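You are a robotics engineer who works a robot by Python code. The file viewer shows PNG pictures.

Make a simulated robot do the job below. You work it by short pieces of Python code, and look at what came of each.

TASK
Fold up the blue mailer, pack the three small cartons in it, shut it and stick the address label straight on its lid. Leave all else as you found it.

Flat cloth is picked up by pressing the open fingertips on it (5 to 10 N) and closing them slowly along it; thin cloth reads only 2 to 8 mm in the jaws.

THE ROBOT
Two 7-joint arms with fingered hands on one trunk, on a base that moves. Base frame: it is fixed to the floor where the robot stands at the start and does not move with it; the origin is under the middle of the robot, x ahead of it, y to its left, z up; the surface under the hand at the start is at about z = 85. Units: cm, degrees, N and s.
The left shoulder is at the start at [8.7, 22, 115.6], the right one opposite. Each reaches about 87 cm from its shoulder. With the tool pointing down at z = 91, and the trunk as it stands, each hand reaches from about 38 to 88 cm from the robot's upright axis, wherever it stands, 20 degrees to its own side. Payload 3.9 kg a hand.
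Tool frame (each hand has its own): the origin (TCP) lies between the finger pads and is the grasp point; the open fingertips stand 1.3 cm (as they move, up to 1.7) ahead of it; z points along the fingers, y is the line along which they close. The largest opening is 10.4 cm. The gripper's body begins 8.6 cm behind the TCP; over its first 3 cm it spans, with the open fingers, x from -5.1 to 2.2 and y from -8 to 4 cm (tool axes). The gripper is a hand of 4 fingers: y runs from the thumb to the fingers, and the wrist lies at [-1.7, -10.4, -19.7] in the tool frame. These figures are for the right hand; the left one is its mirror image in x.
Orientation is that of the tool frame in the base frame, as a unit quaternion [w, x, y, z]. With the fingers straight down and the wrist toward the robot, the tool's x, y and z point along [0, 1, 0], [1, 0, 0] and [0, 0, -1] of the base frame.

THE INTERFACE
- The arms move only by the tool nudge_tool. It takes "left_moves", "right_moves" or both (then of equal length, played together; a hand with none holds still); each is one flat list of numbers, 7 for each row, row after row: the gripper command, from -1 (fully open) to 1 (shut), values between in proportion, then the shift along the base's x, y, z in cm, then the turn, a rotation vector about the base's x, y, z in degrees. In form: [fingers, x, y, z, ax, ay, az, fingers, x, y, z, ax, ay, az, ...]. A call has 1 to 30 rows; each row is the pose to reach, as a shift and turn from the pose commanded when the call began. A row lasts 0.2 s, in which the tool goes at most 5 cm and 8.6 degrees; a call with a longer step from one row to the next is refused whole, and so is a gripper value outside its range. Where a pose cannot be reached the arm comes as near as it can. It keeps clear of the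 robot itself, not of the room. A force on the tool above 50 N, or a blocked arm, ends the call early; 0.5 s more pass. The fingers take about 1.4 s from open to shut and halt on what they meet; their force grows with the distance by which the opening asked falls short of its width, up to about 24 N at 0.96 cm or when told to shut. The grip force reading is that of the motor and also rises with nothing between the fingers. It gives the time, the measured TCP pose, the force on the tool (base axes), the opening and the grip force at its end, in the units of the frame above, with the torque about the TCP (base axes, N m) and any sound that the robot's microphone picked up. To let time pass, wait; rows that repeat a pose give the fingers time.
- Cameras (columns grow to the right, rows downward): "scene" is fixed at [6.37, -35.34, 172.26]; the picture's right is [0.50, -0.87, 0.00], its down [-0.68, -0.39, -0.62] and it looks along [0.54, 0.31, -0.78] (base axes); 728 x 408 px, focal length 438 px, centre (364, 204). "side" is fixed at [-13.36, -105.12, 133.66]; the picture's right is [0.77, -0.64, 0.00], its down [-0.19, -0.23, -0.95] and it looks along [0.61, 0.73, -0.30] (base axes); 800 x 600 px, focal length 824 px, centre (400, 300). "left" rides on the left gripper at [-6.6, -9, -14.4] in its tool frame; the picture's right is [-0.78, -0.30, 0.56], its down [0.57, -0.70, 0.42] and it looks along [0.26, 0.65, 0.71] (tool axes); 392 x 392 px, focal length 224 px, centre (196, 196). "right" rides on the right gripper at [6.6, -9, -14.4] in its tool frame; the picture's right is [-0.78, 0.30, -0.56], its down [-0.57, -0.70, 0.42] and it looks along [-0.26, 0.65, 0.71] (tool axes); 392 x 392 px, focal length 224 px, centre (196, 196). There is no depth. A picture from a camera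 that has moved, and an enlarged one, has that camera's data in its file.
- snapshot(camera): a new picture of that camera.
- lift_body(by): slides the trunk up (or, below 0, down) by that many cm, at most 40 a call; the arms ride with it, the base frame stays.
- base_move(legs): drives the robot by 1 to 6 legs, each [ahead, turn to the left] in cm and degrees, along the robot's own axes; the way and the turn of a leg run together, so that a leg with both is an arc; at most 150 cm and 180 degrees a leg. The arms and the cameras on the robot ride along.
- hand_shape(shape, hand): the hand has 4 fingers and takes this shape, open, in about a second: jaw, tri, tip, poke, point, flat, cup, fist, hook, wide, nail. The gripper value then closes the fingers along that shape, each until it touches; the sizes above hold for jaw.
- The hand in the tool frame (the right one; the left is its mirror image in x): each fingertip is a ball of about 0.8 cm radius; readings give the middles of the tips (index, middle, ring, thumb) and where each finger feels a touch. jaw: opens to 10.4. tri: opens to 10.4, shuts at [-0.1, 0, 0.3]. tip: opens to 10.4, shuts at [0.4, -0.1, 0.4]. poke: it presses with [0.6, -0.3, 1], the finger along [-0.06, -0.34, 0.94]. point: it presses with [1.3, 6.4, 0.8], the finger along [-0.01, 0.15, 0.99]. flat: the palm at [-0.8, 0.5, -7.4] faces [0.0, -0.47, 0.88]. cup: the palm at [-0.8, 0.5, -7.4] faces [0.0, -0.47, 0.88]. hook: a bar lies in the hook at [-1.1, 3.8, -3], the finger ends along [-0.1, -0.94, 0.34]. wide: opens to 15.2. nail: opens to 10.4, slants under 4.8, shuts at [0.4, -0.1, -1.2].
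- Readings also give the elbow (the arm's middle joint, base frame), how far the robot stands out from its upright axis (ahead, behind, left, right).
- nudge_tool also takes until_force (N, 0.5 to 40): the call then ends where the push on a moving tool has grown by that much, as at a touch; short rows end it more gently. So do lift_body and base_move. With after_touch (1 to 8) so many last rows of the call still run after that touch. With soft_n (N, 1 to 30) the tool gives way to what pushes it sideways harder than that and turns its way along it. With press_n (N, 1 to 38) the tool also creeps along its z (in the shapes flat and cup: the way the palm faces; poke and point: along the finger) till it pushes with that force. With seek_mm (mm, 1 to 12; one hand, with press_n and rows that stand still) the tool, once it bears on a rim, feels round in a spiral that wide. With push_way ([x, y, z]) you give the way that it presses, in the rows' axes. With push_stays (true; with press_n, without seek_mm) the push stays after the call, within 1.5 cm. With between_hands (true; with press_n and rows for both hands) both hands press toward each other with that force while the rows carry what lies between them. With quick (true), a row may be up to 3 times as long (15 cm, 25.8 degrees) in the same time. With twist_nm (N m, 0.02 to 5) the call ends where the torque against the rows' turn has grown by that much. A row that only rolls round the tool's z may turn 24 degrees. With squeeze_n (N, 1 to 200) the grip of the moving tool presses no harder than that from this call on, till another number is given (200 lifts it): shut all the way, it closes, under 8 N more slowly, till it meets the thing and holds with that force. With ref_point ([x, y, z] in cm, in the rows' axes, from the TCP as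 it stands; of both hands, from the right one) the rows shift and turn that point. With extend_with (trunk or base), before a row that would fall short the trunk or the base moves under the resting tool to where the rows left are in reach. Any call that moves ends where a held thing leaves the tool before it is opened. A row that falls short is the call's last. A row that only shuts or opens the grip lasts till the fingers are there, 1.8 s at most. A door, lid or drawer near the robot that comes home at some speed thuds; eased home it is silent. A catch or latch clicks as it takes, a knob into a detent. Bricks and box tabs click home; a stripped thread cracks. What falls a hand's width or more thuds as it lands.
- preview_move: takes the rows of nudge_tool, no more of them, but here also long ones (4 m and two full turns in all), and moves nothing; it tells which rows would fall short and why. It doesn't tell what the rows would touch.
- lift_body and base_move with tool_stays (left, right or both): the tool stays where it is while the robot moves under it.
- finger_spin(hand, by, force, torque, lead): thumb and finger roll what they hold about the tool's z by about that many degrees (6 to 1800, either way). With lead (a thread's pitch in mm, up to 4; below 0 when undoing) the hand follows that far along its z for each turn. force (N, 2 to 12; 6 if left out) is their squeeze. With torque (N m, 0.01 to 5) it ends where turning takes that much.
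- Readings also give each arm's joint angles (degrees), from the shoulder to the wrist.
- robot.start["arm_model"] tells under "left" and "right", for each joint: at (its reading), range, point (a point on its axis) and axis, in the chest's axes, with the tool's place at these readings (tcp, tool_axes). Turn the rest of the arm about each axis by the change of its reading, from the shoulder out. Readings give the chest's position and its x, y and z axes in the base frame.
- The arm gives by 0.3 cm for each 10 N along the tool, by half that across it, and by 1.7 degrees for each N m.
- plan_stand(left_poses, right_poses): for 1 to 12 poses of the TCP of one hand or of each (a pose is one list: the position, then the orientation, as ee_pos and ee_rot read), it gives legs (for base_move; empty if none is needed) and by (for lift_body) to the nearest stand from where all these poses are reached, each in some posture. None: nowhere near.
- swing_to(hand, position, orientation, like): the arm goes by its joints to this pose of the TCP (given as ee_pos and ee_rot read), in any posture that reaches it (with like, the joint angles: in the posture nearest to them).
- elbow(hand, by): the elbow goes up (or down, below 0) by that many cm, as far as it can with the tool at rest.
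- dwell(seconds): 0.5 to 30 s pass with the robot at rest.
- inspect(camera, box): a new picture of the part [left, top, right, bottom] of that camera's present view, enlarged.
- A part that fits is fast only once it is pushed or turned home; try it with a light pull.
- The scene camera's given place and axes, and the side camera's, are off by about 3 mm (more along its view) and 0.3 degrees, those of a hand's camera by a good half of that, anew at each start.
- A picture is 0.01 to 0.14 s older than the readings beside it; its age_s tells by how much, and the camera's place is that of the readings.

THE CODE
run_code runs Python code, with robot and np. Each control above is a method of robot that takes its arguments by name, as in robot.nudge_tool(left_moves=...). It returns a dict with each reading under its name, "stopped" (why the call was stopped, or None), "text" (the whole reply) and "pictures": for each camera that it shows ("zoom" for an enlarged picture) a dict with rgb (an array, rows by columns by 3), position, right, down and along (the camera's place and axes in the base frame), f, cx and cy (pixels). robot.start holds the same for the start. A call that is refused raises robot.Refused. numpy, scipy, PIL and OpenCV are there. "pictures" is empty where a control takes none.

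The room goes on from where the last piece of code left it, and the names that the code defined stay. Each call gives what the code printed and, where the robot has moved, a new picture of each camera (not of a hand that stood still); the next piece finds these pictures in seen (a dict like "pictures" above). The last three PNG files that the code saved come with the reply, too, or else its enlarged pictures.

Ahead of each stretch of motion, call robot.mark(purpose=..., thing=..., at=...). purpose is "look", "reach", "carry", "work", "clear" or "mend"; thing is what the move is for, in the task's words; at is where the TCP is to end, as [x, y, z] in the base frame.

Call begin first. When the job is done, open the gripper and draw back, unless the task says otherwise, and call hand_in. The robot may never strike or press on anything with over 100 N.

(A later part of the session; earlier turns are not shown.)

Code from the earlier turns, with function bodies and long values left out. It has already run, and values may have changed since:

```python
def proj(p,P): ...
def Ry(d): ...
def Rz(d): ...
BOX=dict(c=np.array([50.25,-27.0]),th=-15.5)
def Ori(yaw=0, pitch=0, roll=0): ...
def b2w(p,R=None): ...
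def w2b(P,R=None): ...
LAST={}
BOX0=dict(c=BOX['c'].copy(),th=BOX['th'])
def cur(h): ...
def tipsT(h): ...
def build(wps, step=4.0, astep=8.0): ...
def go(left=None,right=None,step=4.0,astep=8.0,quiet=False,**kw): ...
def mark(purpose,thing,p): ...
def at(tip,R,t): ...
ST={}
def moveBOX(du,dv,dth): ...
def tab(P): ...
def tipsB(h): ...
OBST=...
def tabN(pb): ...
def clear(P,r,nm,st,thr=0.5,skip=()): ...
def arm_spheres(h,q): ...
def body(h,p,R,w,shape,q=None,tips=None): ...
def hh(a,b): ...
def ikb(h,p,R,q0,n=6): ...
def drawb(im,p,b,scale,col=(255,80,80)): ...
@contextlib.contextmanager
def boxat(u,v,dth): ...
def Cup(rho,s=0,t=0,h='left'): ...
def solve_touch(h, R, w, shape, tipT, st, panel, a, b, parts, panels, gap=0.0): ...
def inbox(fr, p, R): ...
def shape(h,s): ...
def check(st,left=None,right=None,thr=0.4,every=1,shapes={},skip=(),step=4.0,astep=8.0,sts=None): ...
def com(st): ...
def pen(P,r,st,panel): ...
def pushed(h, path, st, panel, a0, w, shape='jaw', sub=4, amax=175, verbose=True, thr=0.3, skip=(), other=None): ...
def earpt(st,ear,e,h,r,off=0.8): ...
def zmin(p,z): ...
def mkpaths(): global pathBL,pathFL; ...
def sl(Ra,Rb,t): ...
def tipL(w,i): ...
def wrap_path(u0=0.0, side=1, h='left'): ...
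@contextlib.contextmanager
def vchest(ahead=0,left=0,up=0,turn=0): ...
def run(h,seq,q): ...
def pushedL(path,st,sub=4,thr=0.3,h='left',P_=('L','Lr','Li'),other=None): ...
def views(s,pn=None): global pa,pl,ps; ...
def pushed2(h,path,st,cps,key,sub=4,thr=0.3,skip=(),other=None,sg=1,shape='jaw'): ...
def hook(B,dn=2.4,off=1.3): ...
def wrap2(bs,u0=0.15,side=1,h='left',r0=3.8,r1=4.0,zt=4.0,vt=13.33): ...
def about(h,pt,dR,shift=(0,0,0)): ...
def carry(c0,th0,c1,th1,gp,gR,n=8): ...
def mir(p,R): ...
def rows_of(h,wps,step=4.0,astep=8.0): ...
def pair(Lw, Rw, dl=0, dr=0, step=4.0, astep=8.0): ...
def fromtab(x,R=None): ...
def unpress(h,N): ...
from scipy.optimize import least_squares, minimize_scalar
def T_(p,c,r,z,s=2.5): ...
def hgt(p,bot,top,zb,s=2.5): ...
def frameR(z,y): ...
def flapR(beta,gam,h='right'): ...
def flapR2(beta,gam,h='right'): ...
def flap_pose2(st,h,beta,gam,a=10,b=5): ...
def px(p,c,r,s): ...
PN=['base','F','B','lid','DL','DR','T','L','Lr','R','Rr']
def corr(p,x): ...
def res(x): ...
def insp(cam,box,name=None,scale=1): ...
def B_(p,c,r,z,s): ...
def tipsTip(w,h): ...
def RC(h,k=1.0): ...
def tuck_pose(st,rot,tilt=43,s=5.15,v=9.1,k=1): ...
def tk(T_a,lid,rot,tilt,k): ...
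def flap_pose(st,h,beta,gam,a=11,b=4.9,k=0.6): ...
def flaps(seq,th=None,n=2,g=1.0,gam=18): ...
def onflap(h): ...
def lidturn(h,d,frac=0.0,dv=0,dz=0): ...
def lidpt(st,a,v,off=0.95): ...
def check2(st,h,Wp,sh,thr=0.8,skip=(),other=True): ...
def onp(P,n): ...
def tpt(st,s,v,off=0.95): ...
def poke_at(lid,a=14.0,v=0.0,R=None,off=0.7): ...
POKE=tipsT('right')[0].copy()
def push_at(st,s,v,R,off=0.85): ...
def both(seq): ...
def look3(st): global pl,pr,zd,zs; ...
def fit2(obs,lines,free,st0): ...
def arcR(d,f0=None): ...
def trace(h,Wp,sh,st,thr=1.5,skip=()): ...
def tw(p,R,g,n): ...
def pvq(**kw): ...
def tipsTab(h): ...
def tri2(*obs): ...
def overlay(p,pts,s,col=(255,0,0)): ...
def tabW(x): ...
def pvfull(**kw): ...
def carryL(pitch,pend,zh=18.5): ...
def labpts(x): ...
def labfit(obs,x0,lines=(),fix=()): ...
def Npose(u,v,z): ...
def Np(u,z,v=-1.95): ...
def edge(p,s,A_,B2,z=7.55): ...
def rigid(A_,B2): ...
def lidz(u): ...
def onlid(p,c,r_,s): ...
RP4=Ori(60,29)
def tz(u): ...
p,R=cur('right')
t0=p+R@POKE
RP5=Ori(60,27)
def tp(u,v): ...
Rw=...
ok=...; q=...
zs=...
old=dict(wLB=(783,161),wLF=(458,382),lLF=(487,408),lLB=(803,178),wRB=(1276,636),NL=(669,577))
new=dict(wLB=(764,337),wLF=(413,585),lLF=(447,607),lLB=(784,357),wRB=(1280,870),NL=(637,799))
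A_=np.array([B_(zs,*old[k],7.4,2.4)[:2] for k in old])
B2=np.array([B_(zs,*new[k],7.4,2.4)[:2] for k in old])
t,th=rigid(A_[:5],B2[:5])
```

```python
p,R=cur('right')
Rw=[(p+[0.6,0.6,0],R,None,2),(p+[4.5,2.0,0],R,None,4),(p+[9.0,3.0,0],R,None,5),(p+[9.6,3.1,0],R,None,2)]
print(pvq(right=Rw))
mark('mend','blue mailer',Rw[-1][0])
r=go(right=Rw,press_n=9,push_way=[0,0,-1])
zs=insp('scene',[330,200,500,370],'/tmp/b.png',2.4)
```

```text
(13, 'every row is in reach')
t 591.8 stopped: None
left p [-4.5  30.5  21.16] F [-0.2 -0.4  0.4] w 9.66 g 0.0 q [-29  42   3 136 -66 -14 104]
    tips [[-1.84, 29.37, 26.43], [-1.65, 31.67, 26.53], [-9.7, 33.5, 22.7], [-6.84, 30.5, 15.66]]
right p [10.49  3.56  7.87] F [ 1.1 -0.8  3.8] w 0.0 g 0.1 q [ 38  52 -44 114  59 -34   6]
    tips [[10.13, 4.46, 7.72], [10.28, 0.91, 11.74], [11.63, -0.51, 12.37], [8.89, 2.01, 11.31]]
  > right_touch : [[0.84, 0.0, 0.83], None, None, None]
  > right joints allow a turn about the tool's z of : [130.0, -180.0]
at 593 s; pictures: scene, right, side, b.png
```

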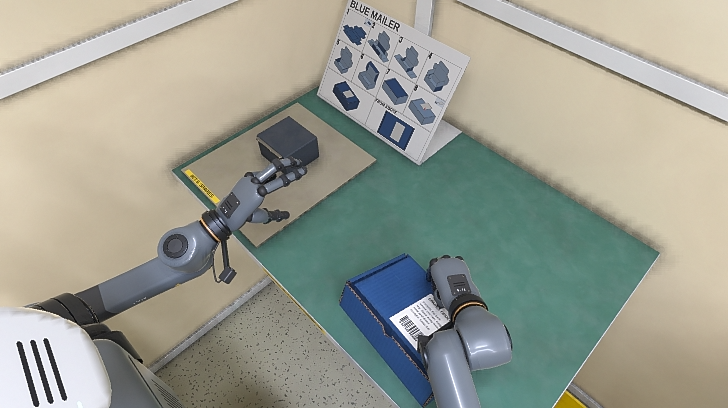

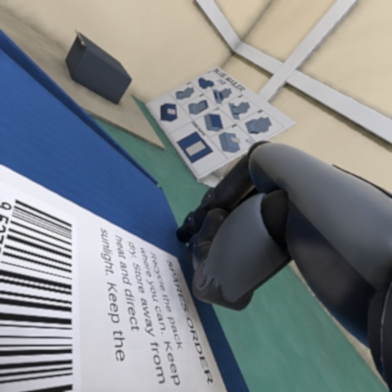

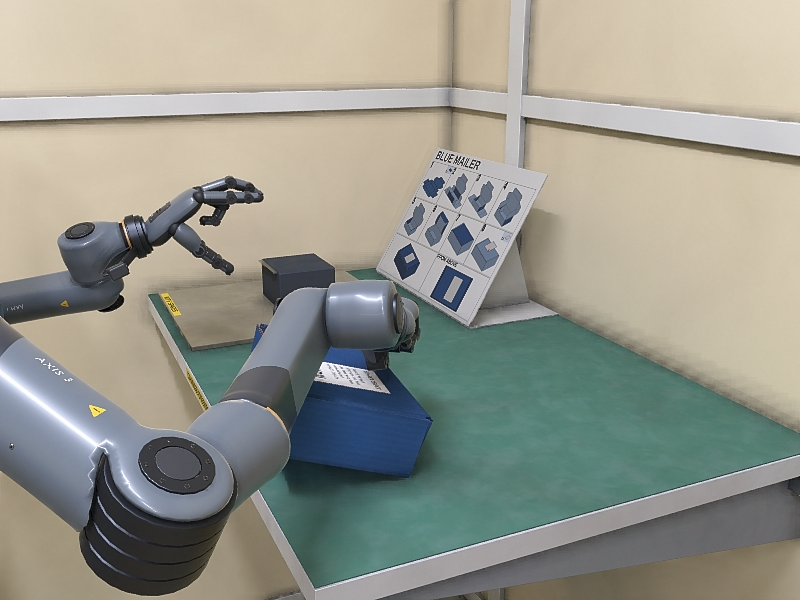

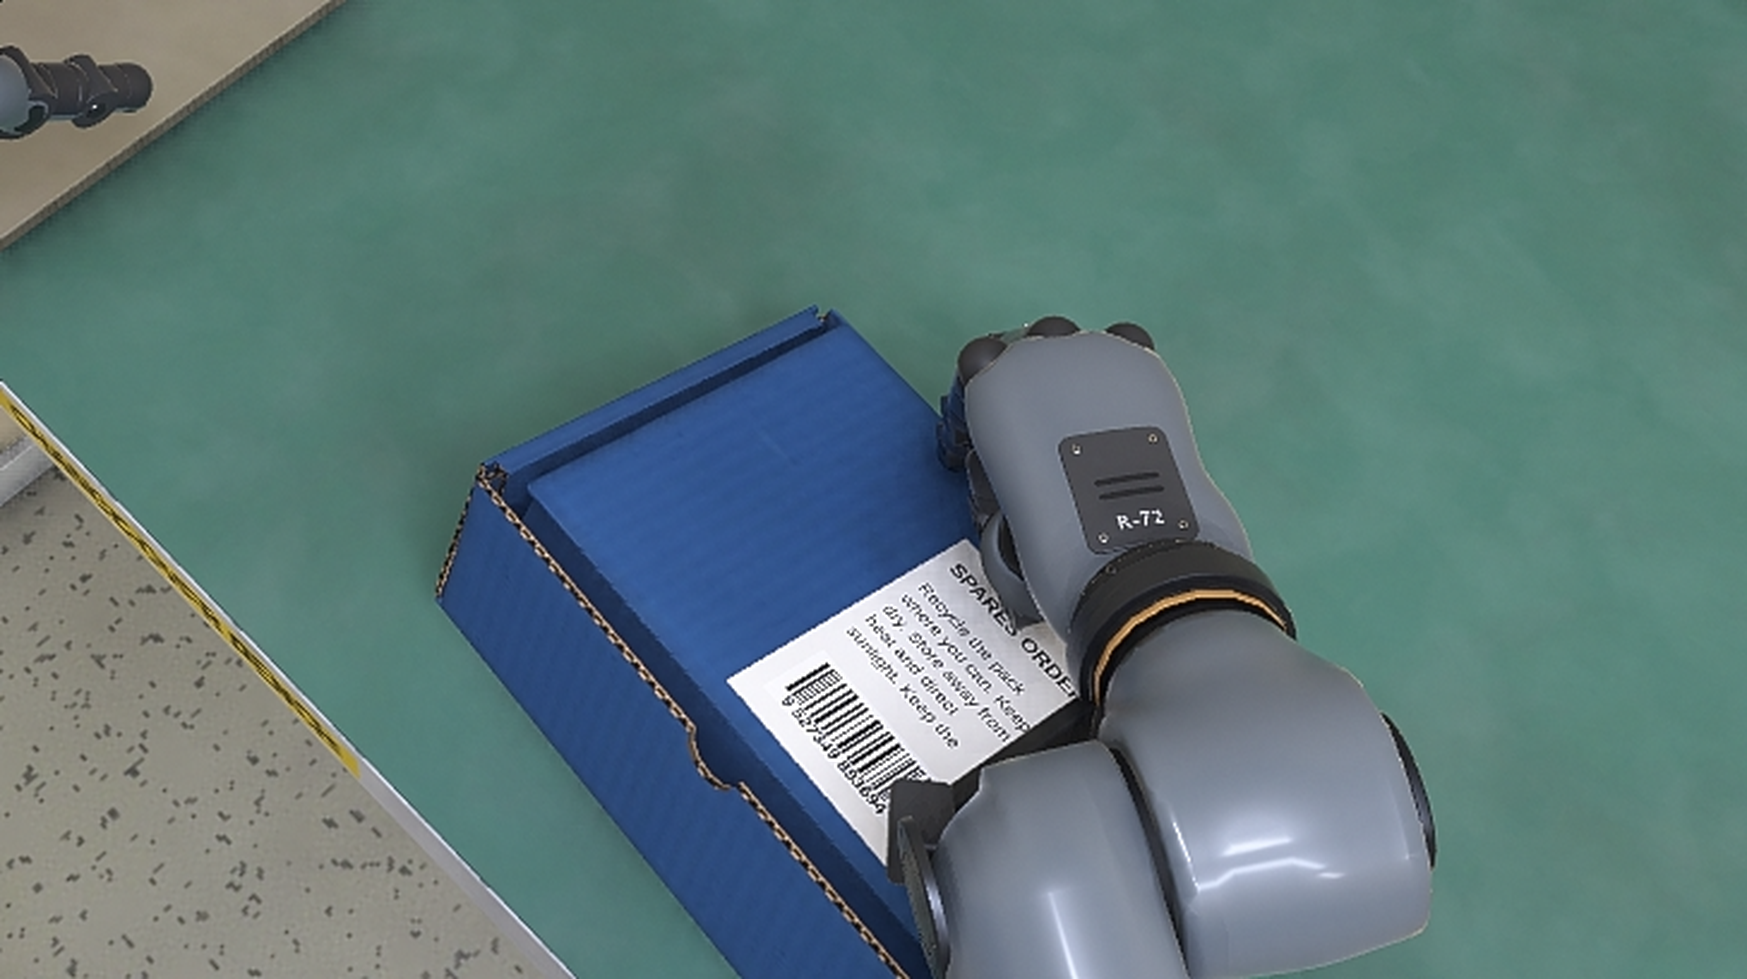

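```python
zs=insp('scene',[330,200,500,370],'/tmp/b.png',2.4)
zD=insp('side',[230,310,450,500],'/tmp/a.png',2)
pts=dict(wLB=(764,337,7.45),wLF=(413,585,7.45),lLF=(447,607,7.1),lLB=(784,357,7.5),NL=(637,799,7.2))
P0={k:B_(zs,*v,2.4) for k,v in pts.items()}
obs=dict(wLB=(814,306),wLF=(482,463),lLF=(526,485),lLB=(841,326),NL=(727,681))
def res(x):
    o=[]
    for k,(c,r_) in obs.items():
        pv_=np.array([8.1,0,0]);X=Rz(x[2])@(Ry(x[3])@(P0[k]-pv_)+pv_)+[x[0],x[1],0]
        o+=list(proj(zs,b2w(X))-(np.array([c,r_])+0.5)/2.4+0.5)
    return o
s=least_squares(res,[0,0,0,15]);print(s.x.round(2),np.round(s.fun,1));XT=s.x
```

```text
[ 0.09 -0.03  0.19 19.64] [ 0.6 -0.2  4.  -1.1 -1.1  1.1 -2.1 -0.5 -1.5  0.7]
at 597 s; pictures: b.png, a.png
```

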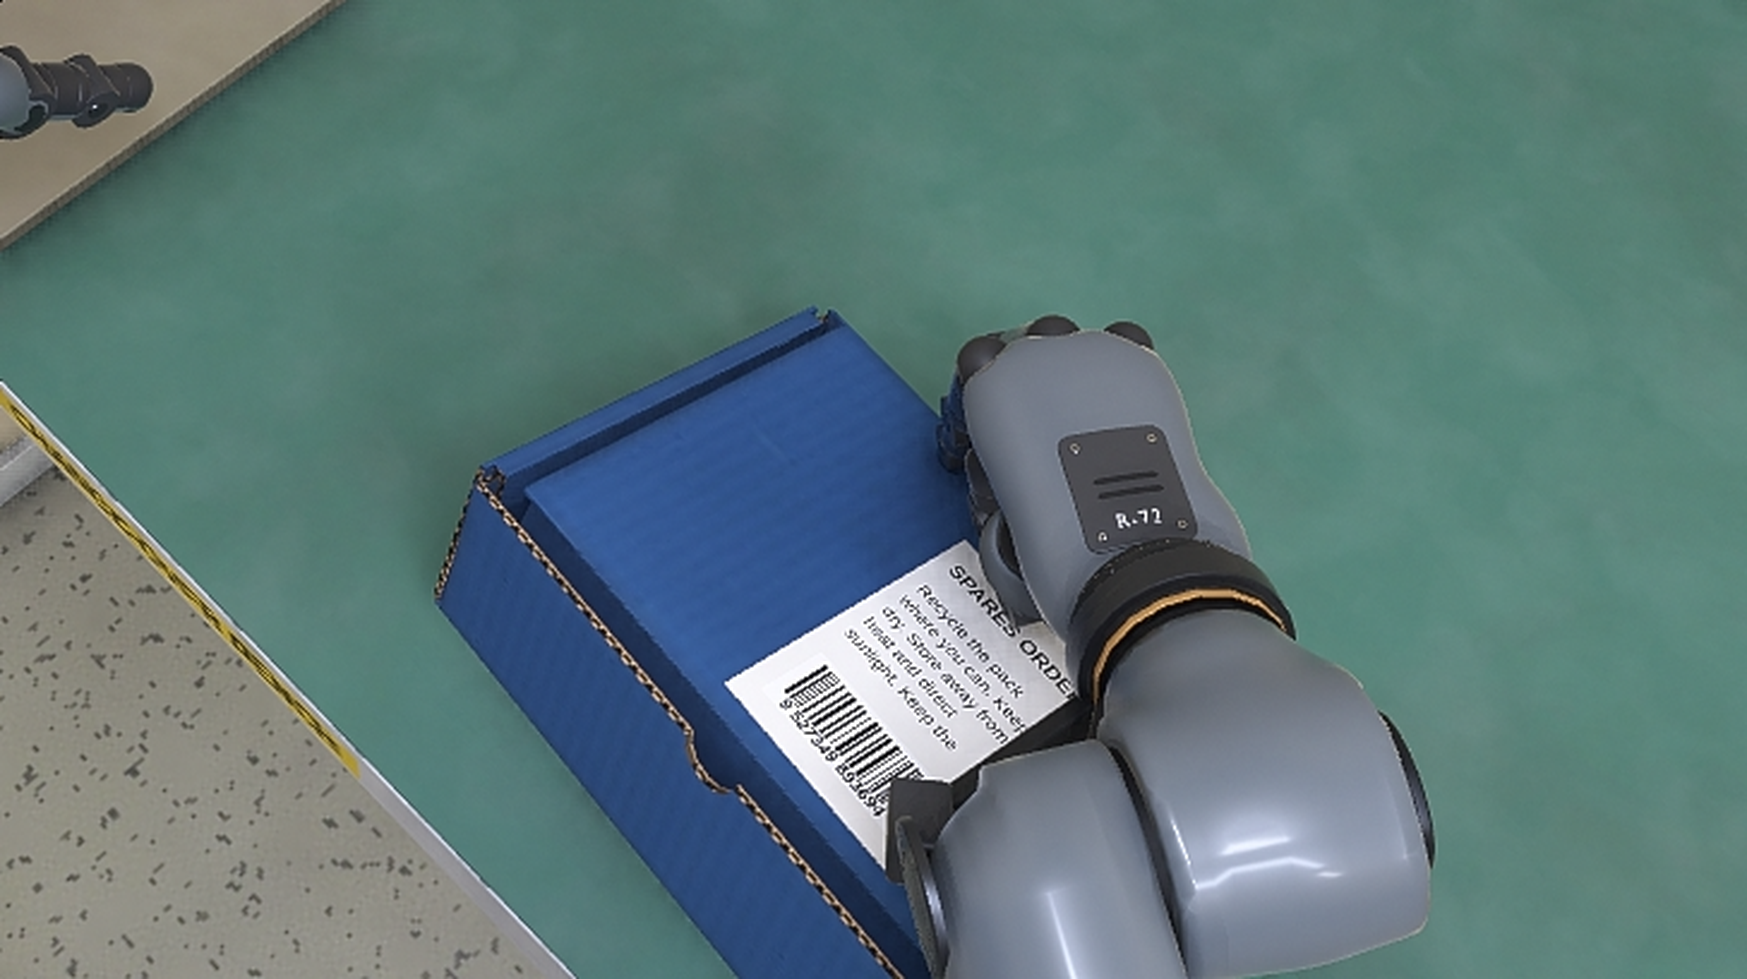

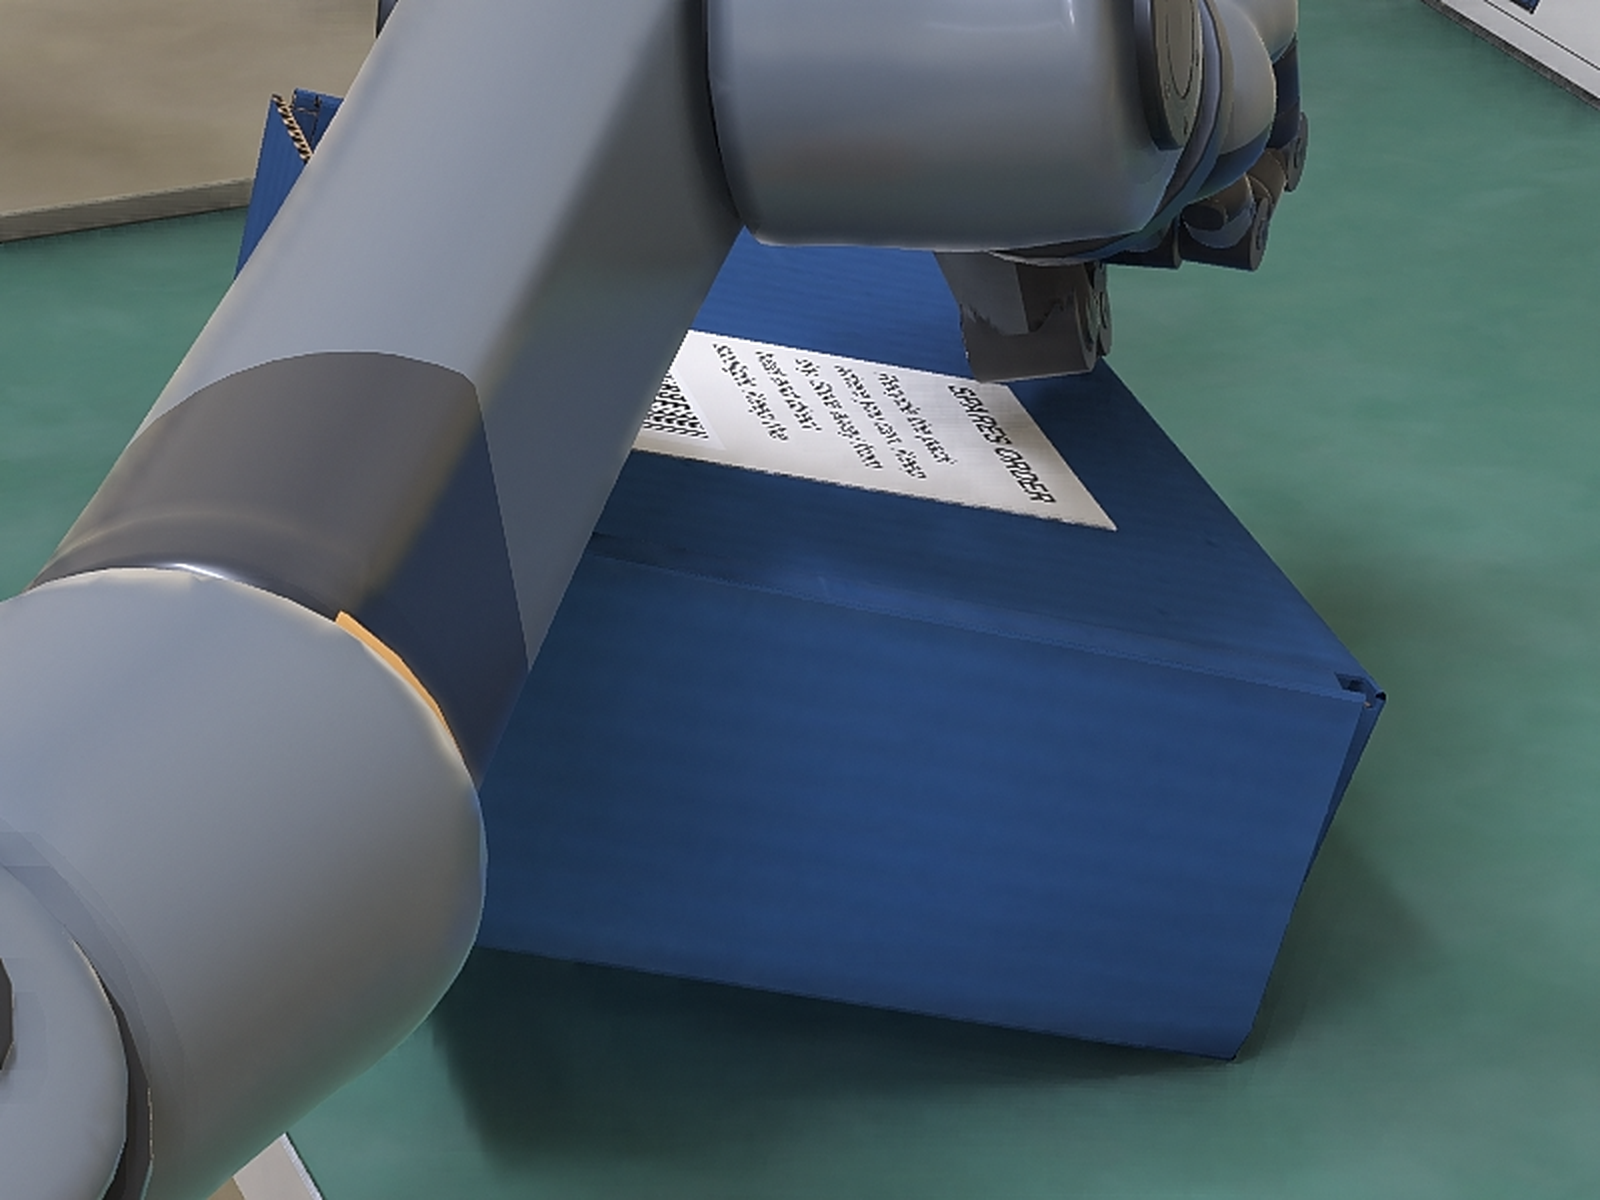

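```python
p,R=cur('right');tip=tipsB('right')[0];pv_=np.array([8.2,tip[1],0.])
Rw=[(p+(Ry(-a)@(tip-pv_)+pv_-tip),R,None,1) for a in (1,2.5,4.5,6.5,8.5,10.5,12.5,14,15.5,16.7,17.8,18.7,19.5,20.3,21.2)]
print(Rw[-1][0]-p)
mark('mend','blue mailer',Rw[-1][0])
r=go(right=Rw,press_n=8,push_way=[0,0,-1])
zs=insp('scene',[330,220,500,390],'/tmp/b.png',2.4)
zD=insp('side',[230,330,450,510],'/tmp/a.png',2)
```

```text
[-2.9220424   0.          0.17660313]
t 600.6 stopped: None
left p [-4.48 30.44 21.17] F [-0.5 -0.  -1. ] w 9.66 g 0.1 q [-29  42   3 136 -66 -13 104]
    tips [[-1.83, 29.31, 26.45], [-1.64, 31.61, 26.55], [-9.68, 33.45, 22.7], [-6.81, 30.45, 15.66]]
right p [7.65 3.52 8.2 ] F [ 4.2 -0.3  8.6] w 0.0 g 0.0 q [ 34  54 -43 120  53 -35  10]
    tips [[7.21, 4.19, 8.03], [7.42, 0.84, 12.05], [8.77, -0.59, 12.68], [6.04, 1.95, 11.62]]
  > right_touch : [[0.72, 0.05, 0.97], None, None, None]
  > right joints allow a turn about the tool's z of : [120.0, -190.0]
at 603 s; pictures: scene, right, side, b.png, a.png
```

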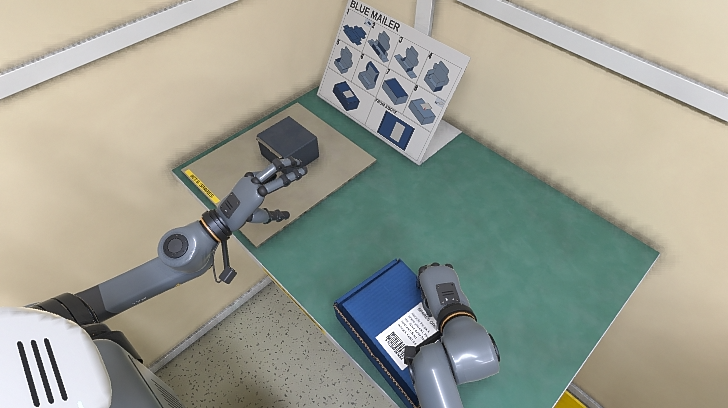

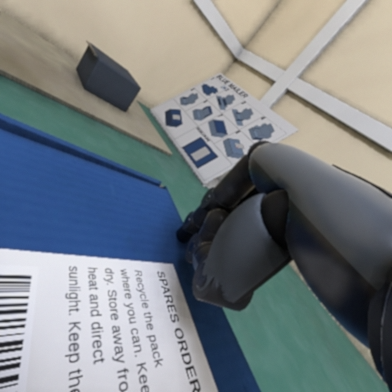

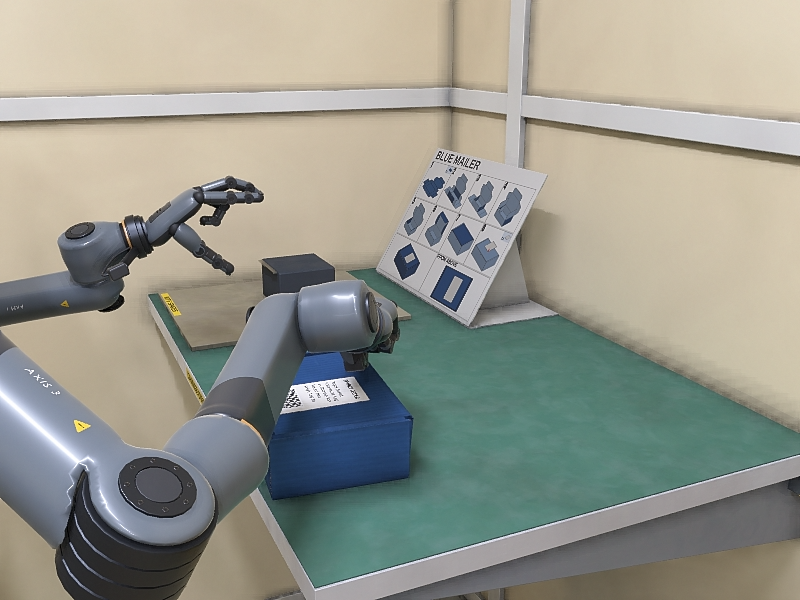

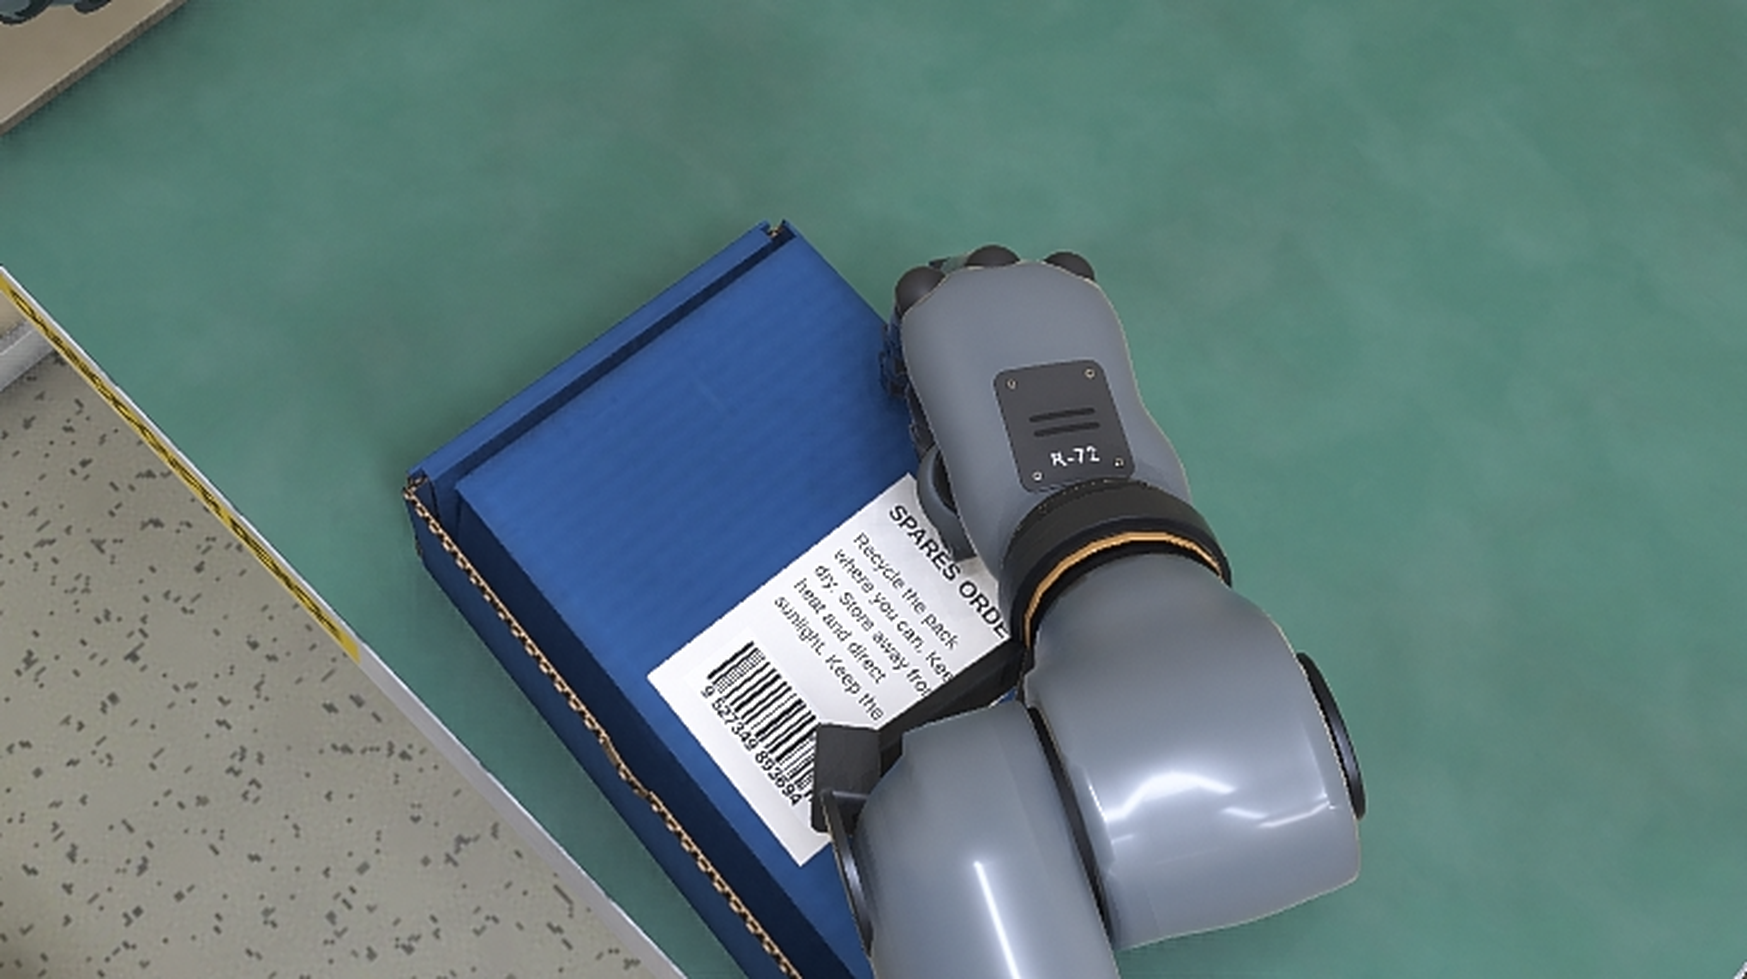

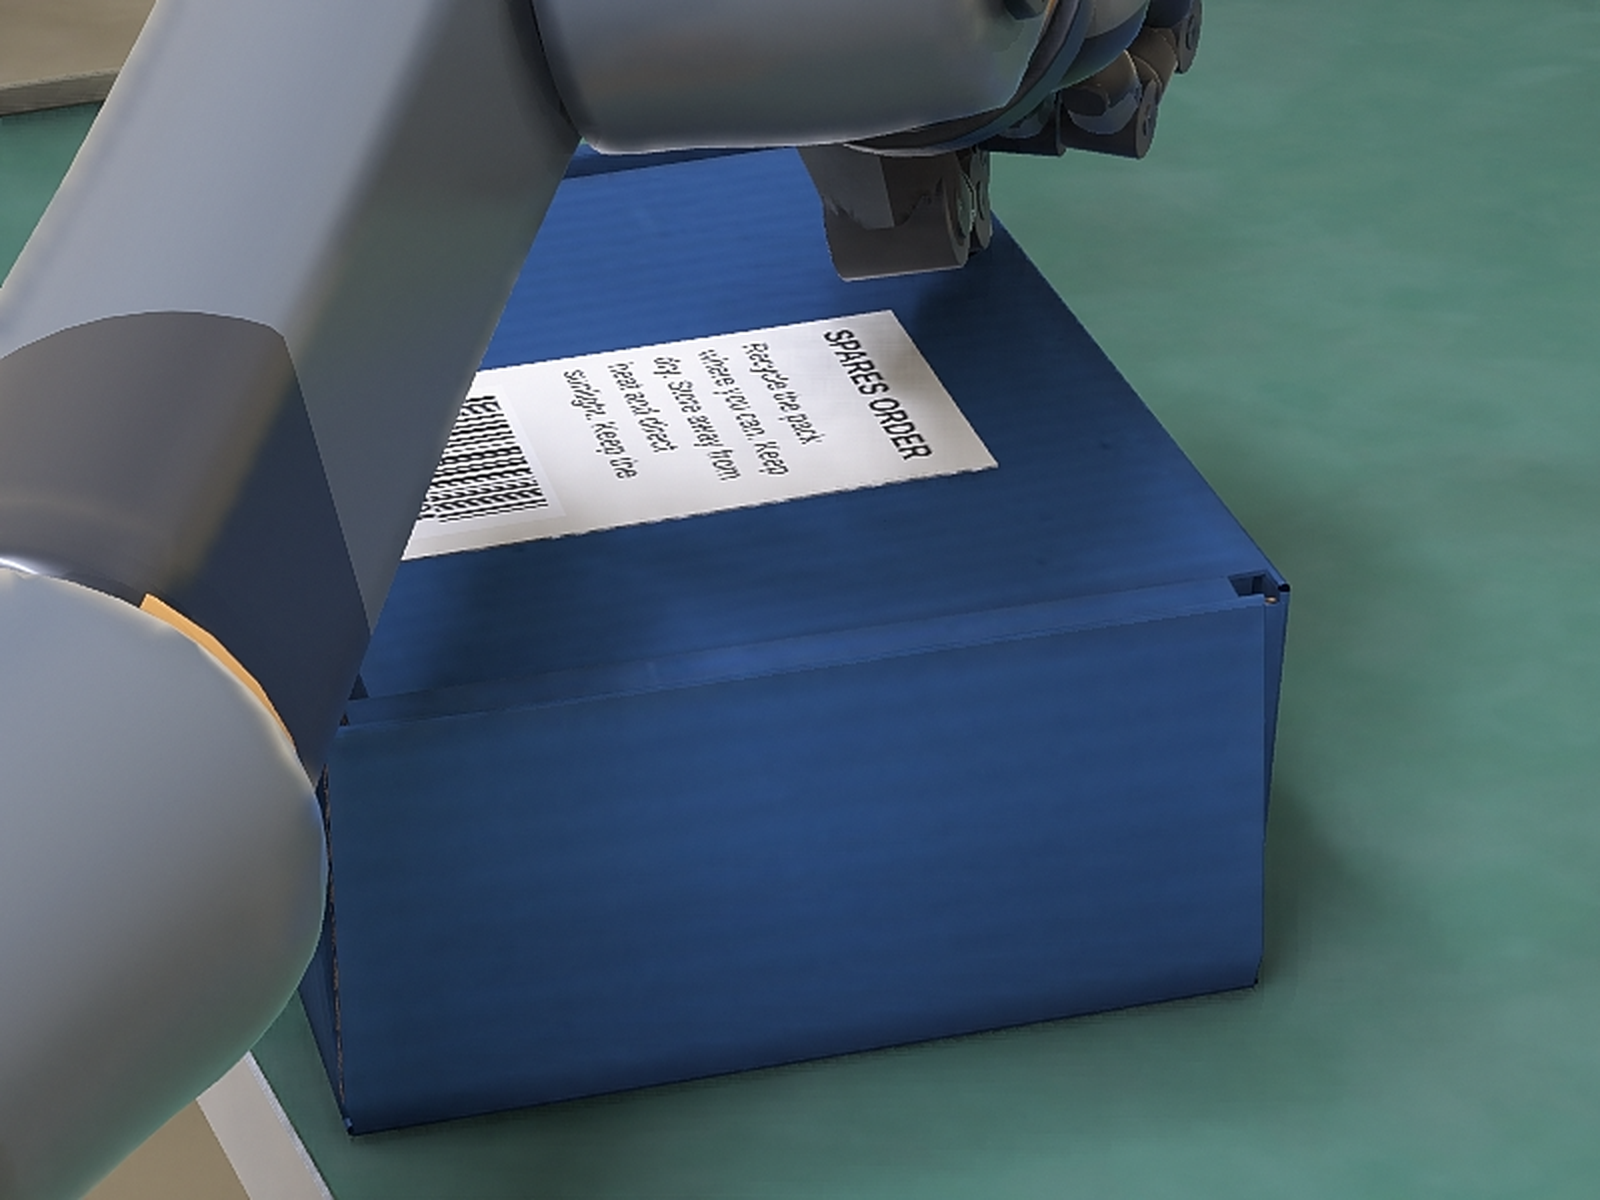

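```python
p,R=cur('right')
Rw=[(p+[0.1,0,1.0],R,None,2),(p+[-0.5,-1.0,3.5],Ori(66,20),None,2)]
print(pvq(right=Rw))
mark('clear','blue mailer',Rw[-1][0])
r=go(right=Rw)
zs=insp('scene',[330,220,500,390],'/tmp/b.png',2.4)
zD=insp('side',[230,330,450,510],'/tmp/a.png',2)
```

```text
(4, 'every row is in reach')
t 607.1 stopped: None
left p [-4.28 30.53 21.03] F [-0.3 -0.3  0. ] w 9.66 g 0.1 q [-29  42   3 136 -66 -14 104]
    tips [[-1.63, 29.41, 26.31], [-1.44, 31.71, 26.41], [-9.48, 33.54, 22.56], [-6.61, 30.53, 15.52]]
right p [ 6.93  2.42 11.25] F [-0.2  0.1 -0.3] w 0.0 g 0.1 q [ 44  58 -43 120  71 -44   3]
    tips [[6.34, 2.83, 10.96], [7.19, 0.24, 15.4], [8.71, -0.97, 16.11], [5.72, 1.09, 14.81]]
  > right joints allow a turn about the tool's z of : [150.0, -180.0]
at 610 s; pictures: scene, right, side, b.png, a.png
```

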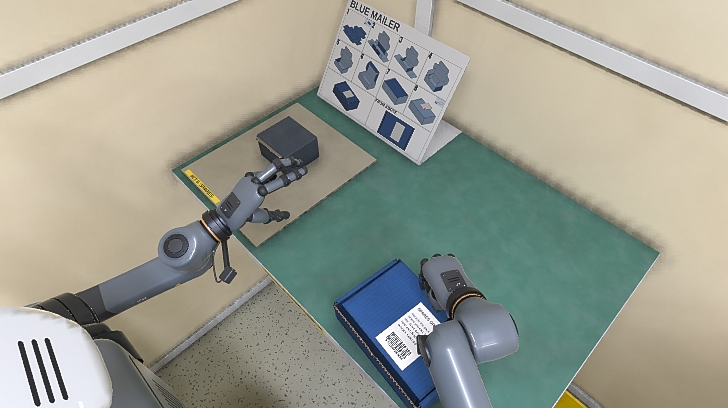

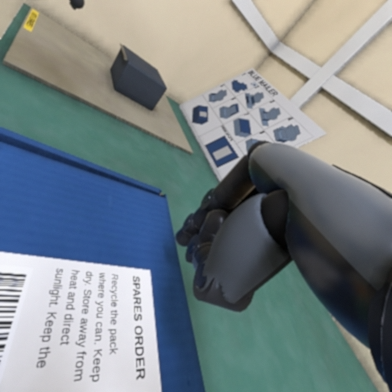

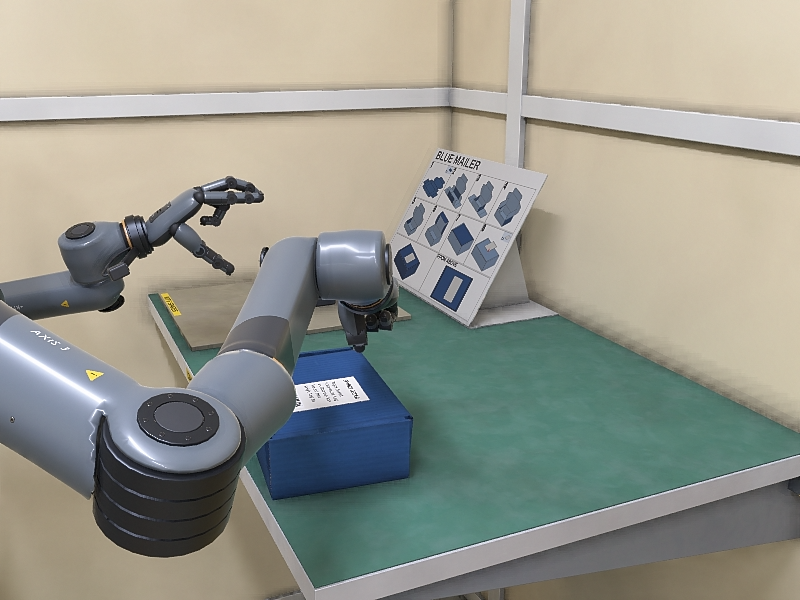

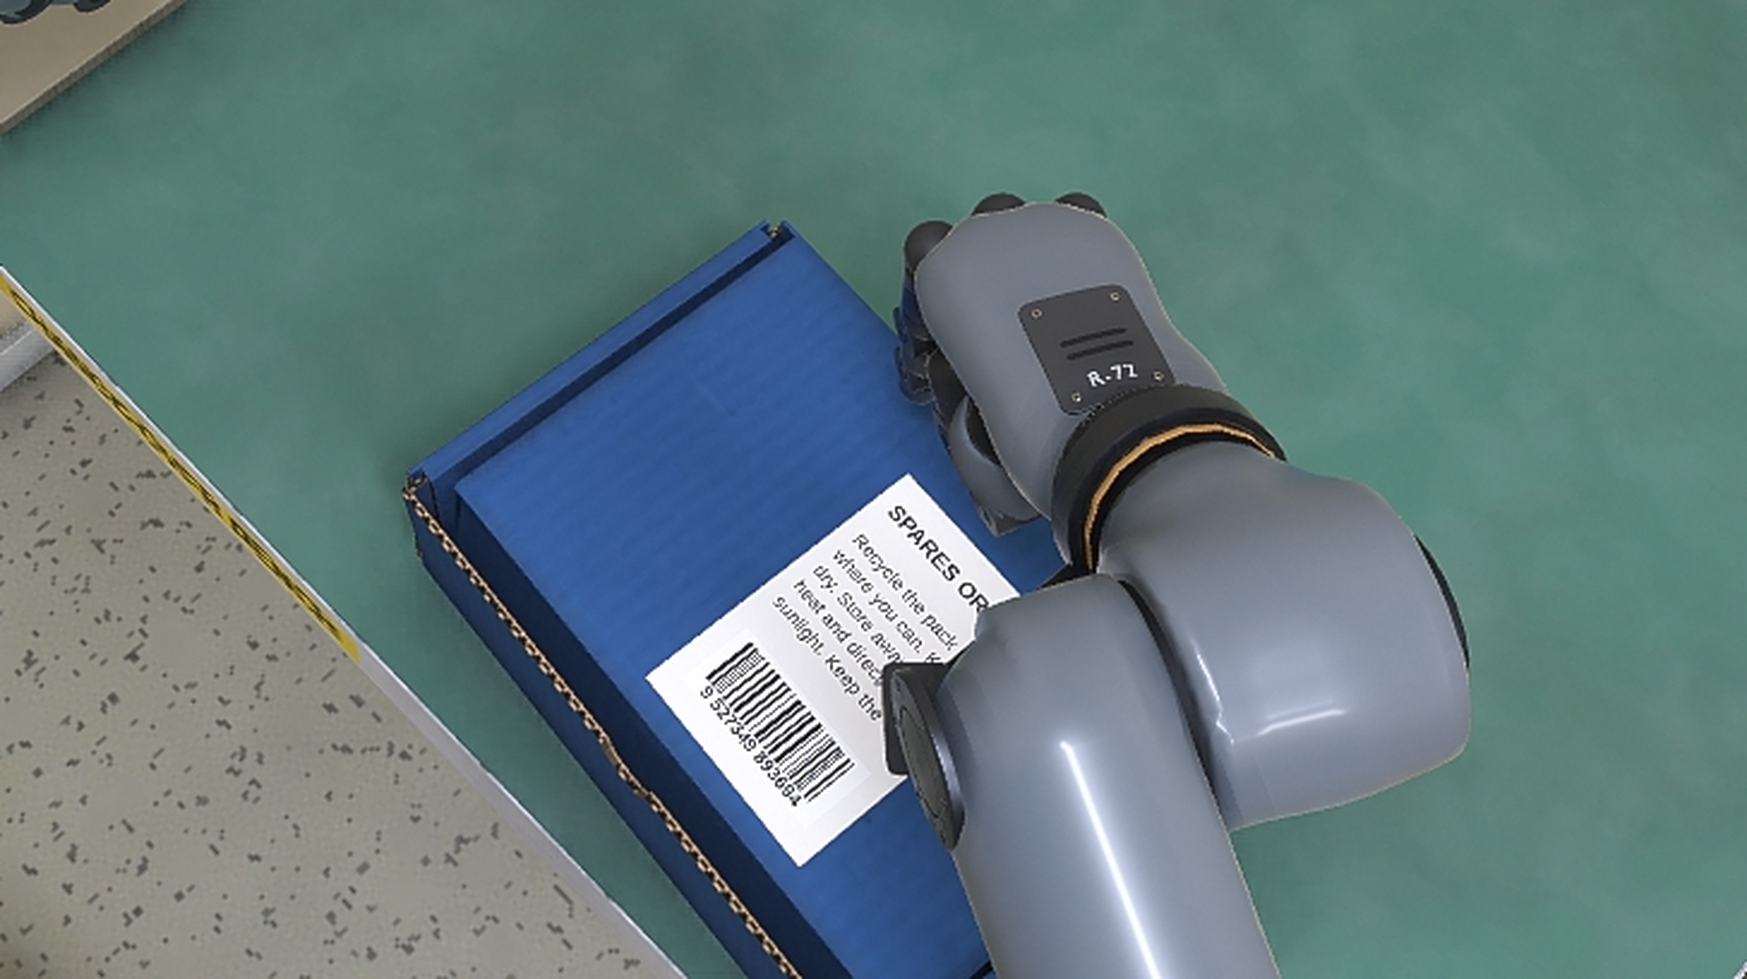

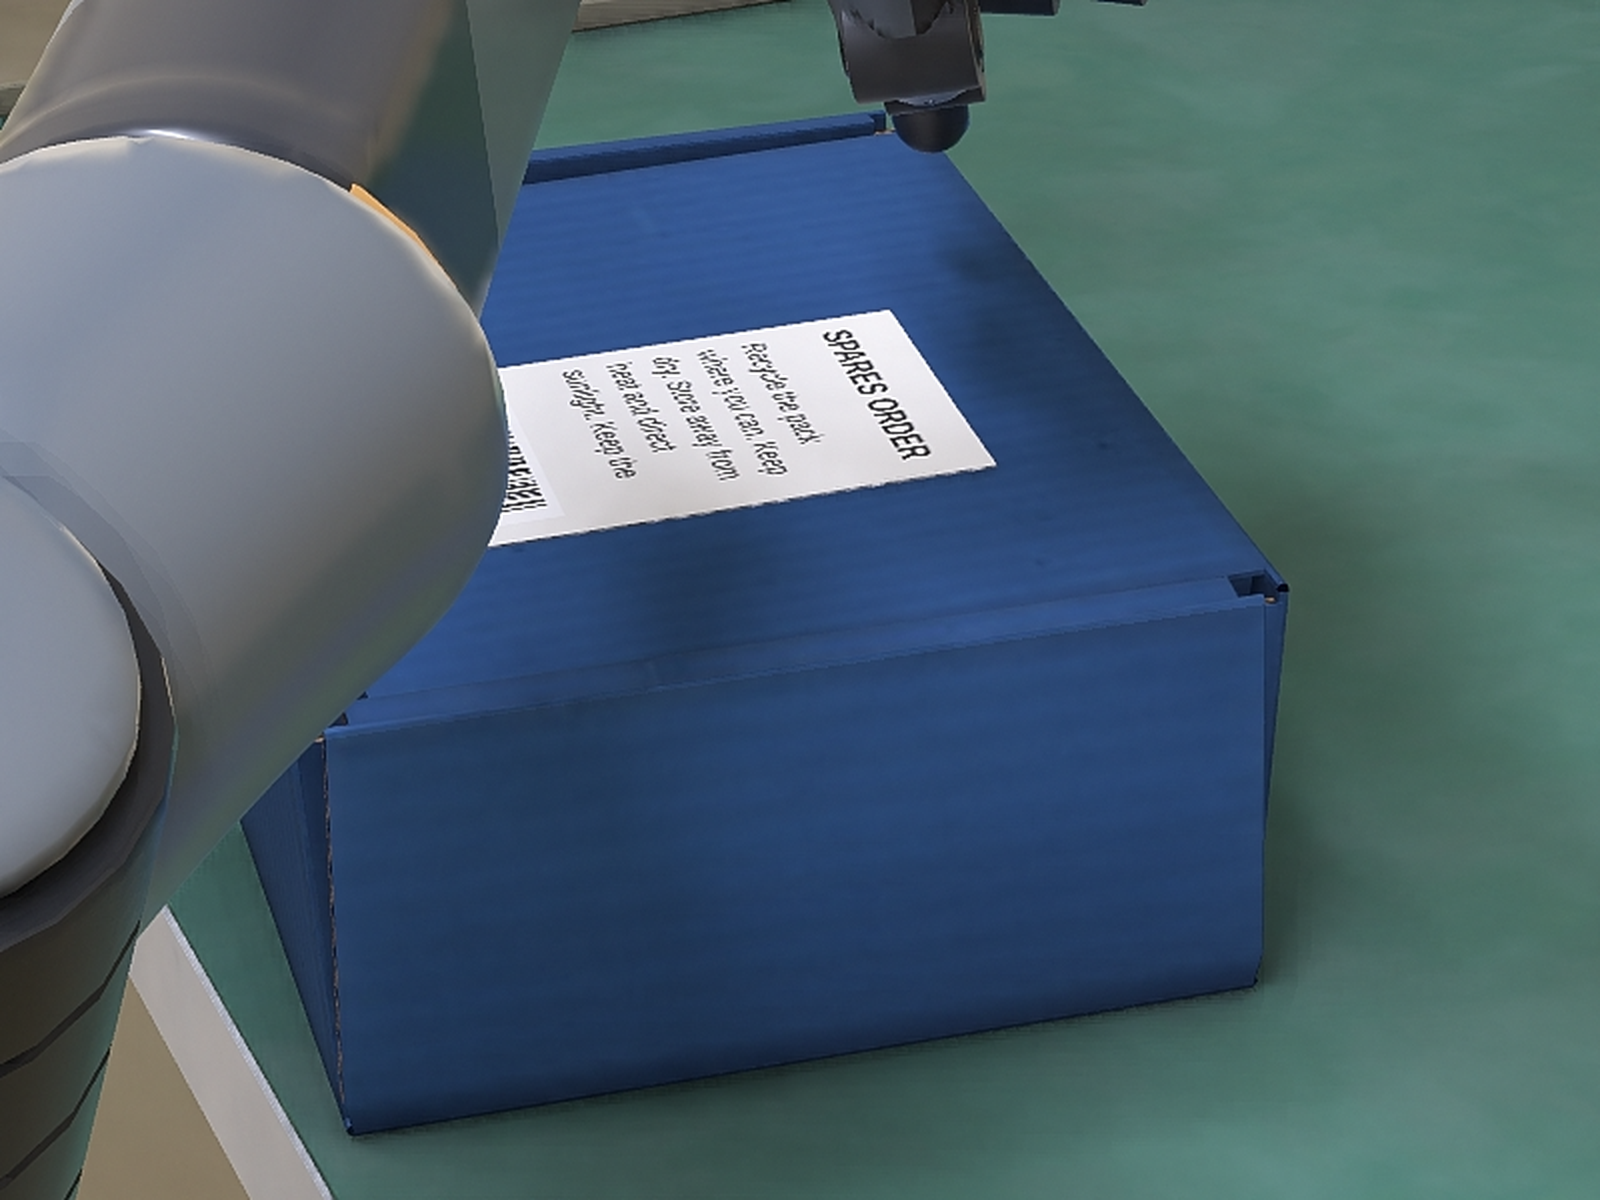

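```python
ST['B']=85.5;ST['lid']=94
TRI=np.array([[-0.8,0.7,0.42],[1.1,0.8,0.3],[2.97,-0.66,-5.6],[0,-0.6,0.2]])
def Lpath(yaw,pit,v=-2.5):
    R=Ori(yaw,pit);m=TRI[1]
    return R,[(np.array([-8,22,19.5]),Ori(yaw*0.3,66+(pit-66)*0.3),0.0,2),(np.array([-12,9,14.5]),Ori(yaw*0.75,66+(pit-66)*0.75),1.0,4),(at(np.array([-12,v+2,8.0]),R,m),R,1.0,3),(at(np.array([-10.8,v,6.0]),R,m),R,1.0,2),(at(np.array([-9.2,v,6.0]),R,m),R,1.0,2),(at(np.array([-1,v,6.0]),R,m),R,1.0,4)]
for yaw,pit in((-30,66),(-45,66),(-30,55),(-45,55),(-60,55),(-45,45),(-60,45)):
    R,Wp=Lpath(yaw,pit);q=np.array(LAST['left_joint angles']);o=[]
    rows=build({'left':Wp},4,8)['left'];mx=0;cl={}
    for i,(P,Q,g_) in enumerate(rows):
        p,R_=w2b(P,Q);q,ep,er=ikb('left',p,R_,q);mx=max(mx,q[3])
        if i in(len(rows)-7,len(rows)-1): o.append((q.round().astype(int).tolist(),round(ep,1)))
        c=clear(*body('left',p,R_,0.1 if g_>0.9 else 10.4*(1-g_)/2,'tri',q,TRI if g_>0.9 else None),ST,2.0,skip=PN if i>len(rows)-7 else ())
        for k,v in c.items(): cl[k]=min(v,cl.get(k,9))
    print(yaw,pit,pvq(left=Wp),round(mx),o,{k:v for k,v in cl.items() if not k[0].startswith(('index','middle'))})
```

```text
-30 66 (19, 'every row is in reach') 141 [([-41, 5, -46, 121, -43, 17, 23], np.float64(0.0)), ([-20, 2, -40, 111, -36, 10, 27], np.float64(0.0))] {}
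-45 66 (19, 'every row is in reach') 141 [([-30, 13, -37, 119, -59, 27, 55], np.float64(0.0)), ([-10, 11, -33, 105, -55, 23, 61], np.float64(0.0))] {('flange', 'table'): 1.5, ('flange', 'FL'): 0.3, ('palm', 'FL'): 1.4, ('wrist', 'FL'): 1.6, ('flange', 'Li'): 0.9, ('palm', 'Li'): 1.2, ('fore', 'table'): 1.8, ('wrist', 'table'): 0.9}
-30 55 (19, 'left hand would fall short: row 6, 7, 8, 9, 10, 11, 12, 13, 14, 15, 16, 17, 18, 19 (row 6: joint 1, 4 at its end (1 is at the shoulder); short by 3.8 cm and 4.0 degrees; ') 141 [([-15, 32, -52, 126, -85, -18, 92], np.float64(0.0)), ([1, 26, -49, 114, -67, -17, 83], np.float64(0.0))] {}
-45 55 (19, 'every row is in reach') 141 [([-19, 28, -39, 125, -80, 11, 89], np.float64(0.0)), ([1, 27, -38, 110, -76, 9, 98], np.float64(0.0))] {('fore', 'table'): -0.1, ('wrist', 'table'): -0.1, ('flange', 'FL'): 0.5, ('palm', 'FL'): 1.7, ('wrist', 'FL'): 1.4, ('flange', 'Li'): 0.9, ('palm', 'Li'): 1.4}
-60 55 (18, 'every row is in reach') 140 [([-13, 29, -33, 120, -73, 29, 91], np.float64(0.0)), ([4, 24, -32, 103, -69, 31, 93], np.float64(0.0))] {('ring1', 'F'): 1.9, ('ring3', 'F'): 1.8, ('ring2', 'F'): 1.8, ('palm', 'FL'): 0.3, ('fore', 'table'): -2.4, ('wrist', 'table'): -2.4, ('flange', 'FL'): -1.3, ('wrist', 'FL'): -1.4, ('flange', 'Li'): -1.5, ('palm', 'Li'): -0.2, ('wrist', 'Li'): -0.7, ('fore', 'FL'): 1.7}
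-45 45 (18, 'left hand would fall short: row 9, 10, 11, 12, 13, 14, 15, 16, 17, 18 (row 9: joint 1, 2 at its end (1 is at the shoulder); short by 2.1 cm and 2.0 degrees; another postu') 141 [([15, 56, -68, 133, -51, -24, 87], np.float64(0.0)), ([27, 50, -64, 119, -41, -18, 88], np.float64(0.0))] {('flange', 'FL'): 1.7, ('flange', 'Li'): 1.8}
-60 45 (18, 'every row is in reach') 141 [([13, 56, -53, 126, -68, 5, 109], np.float64(0.0)), ([23, 47, -51, 109, -60, 13, 106], np.float64(0.0))] {('ring3', 'F'): 2.0, ('ring2', 'F'): 2.0, ('flange', 'FL'): -0.0, ('flange', 'Li'): -0.4, ('wrist', 'FL'): 0.5, ('palm', 'Li'): 1.8, ('wrist', 'Li'): 0.7, ('fore', 'table'): 1.8, ('wrist', 'table'): 1.8}
at 618 s; pictures: scene, side
```

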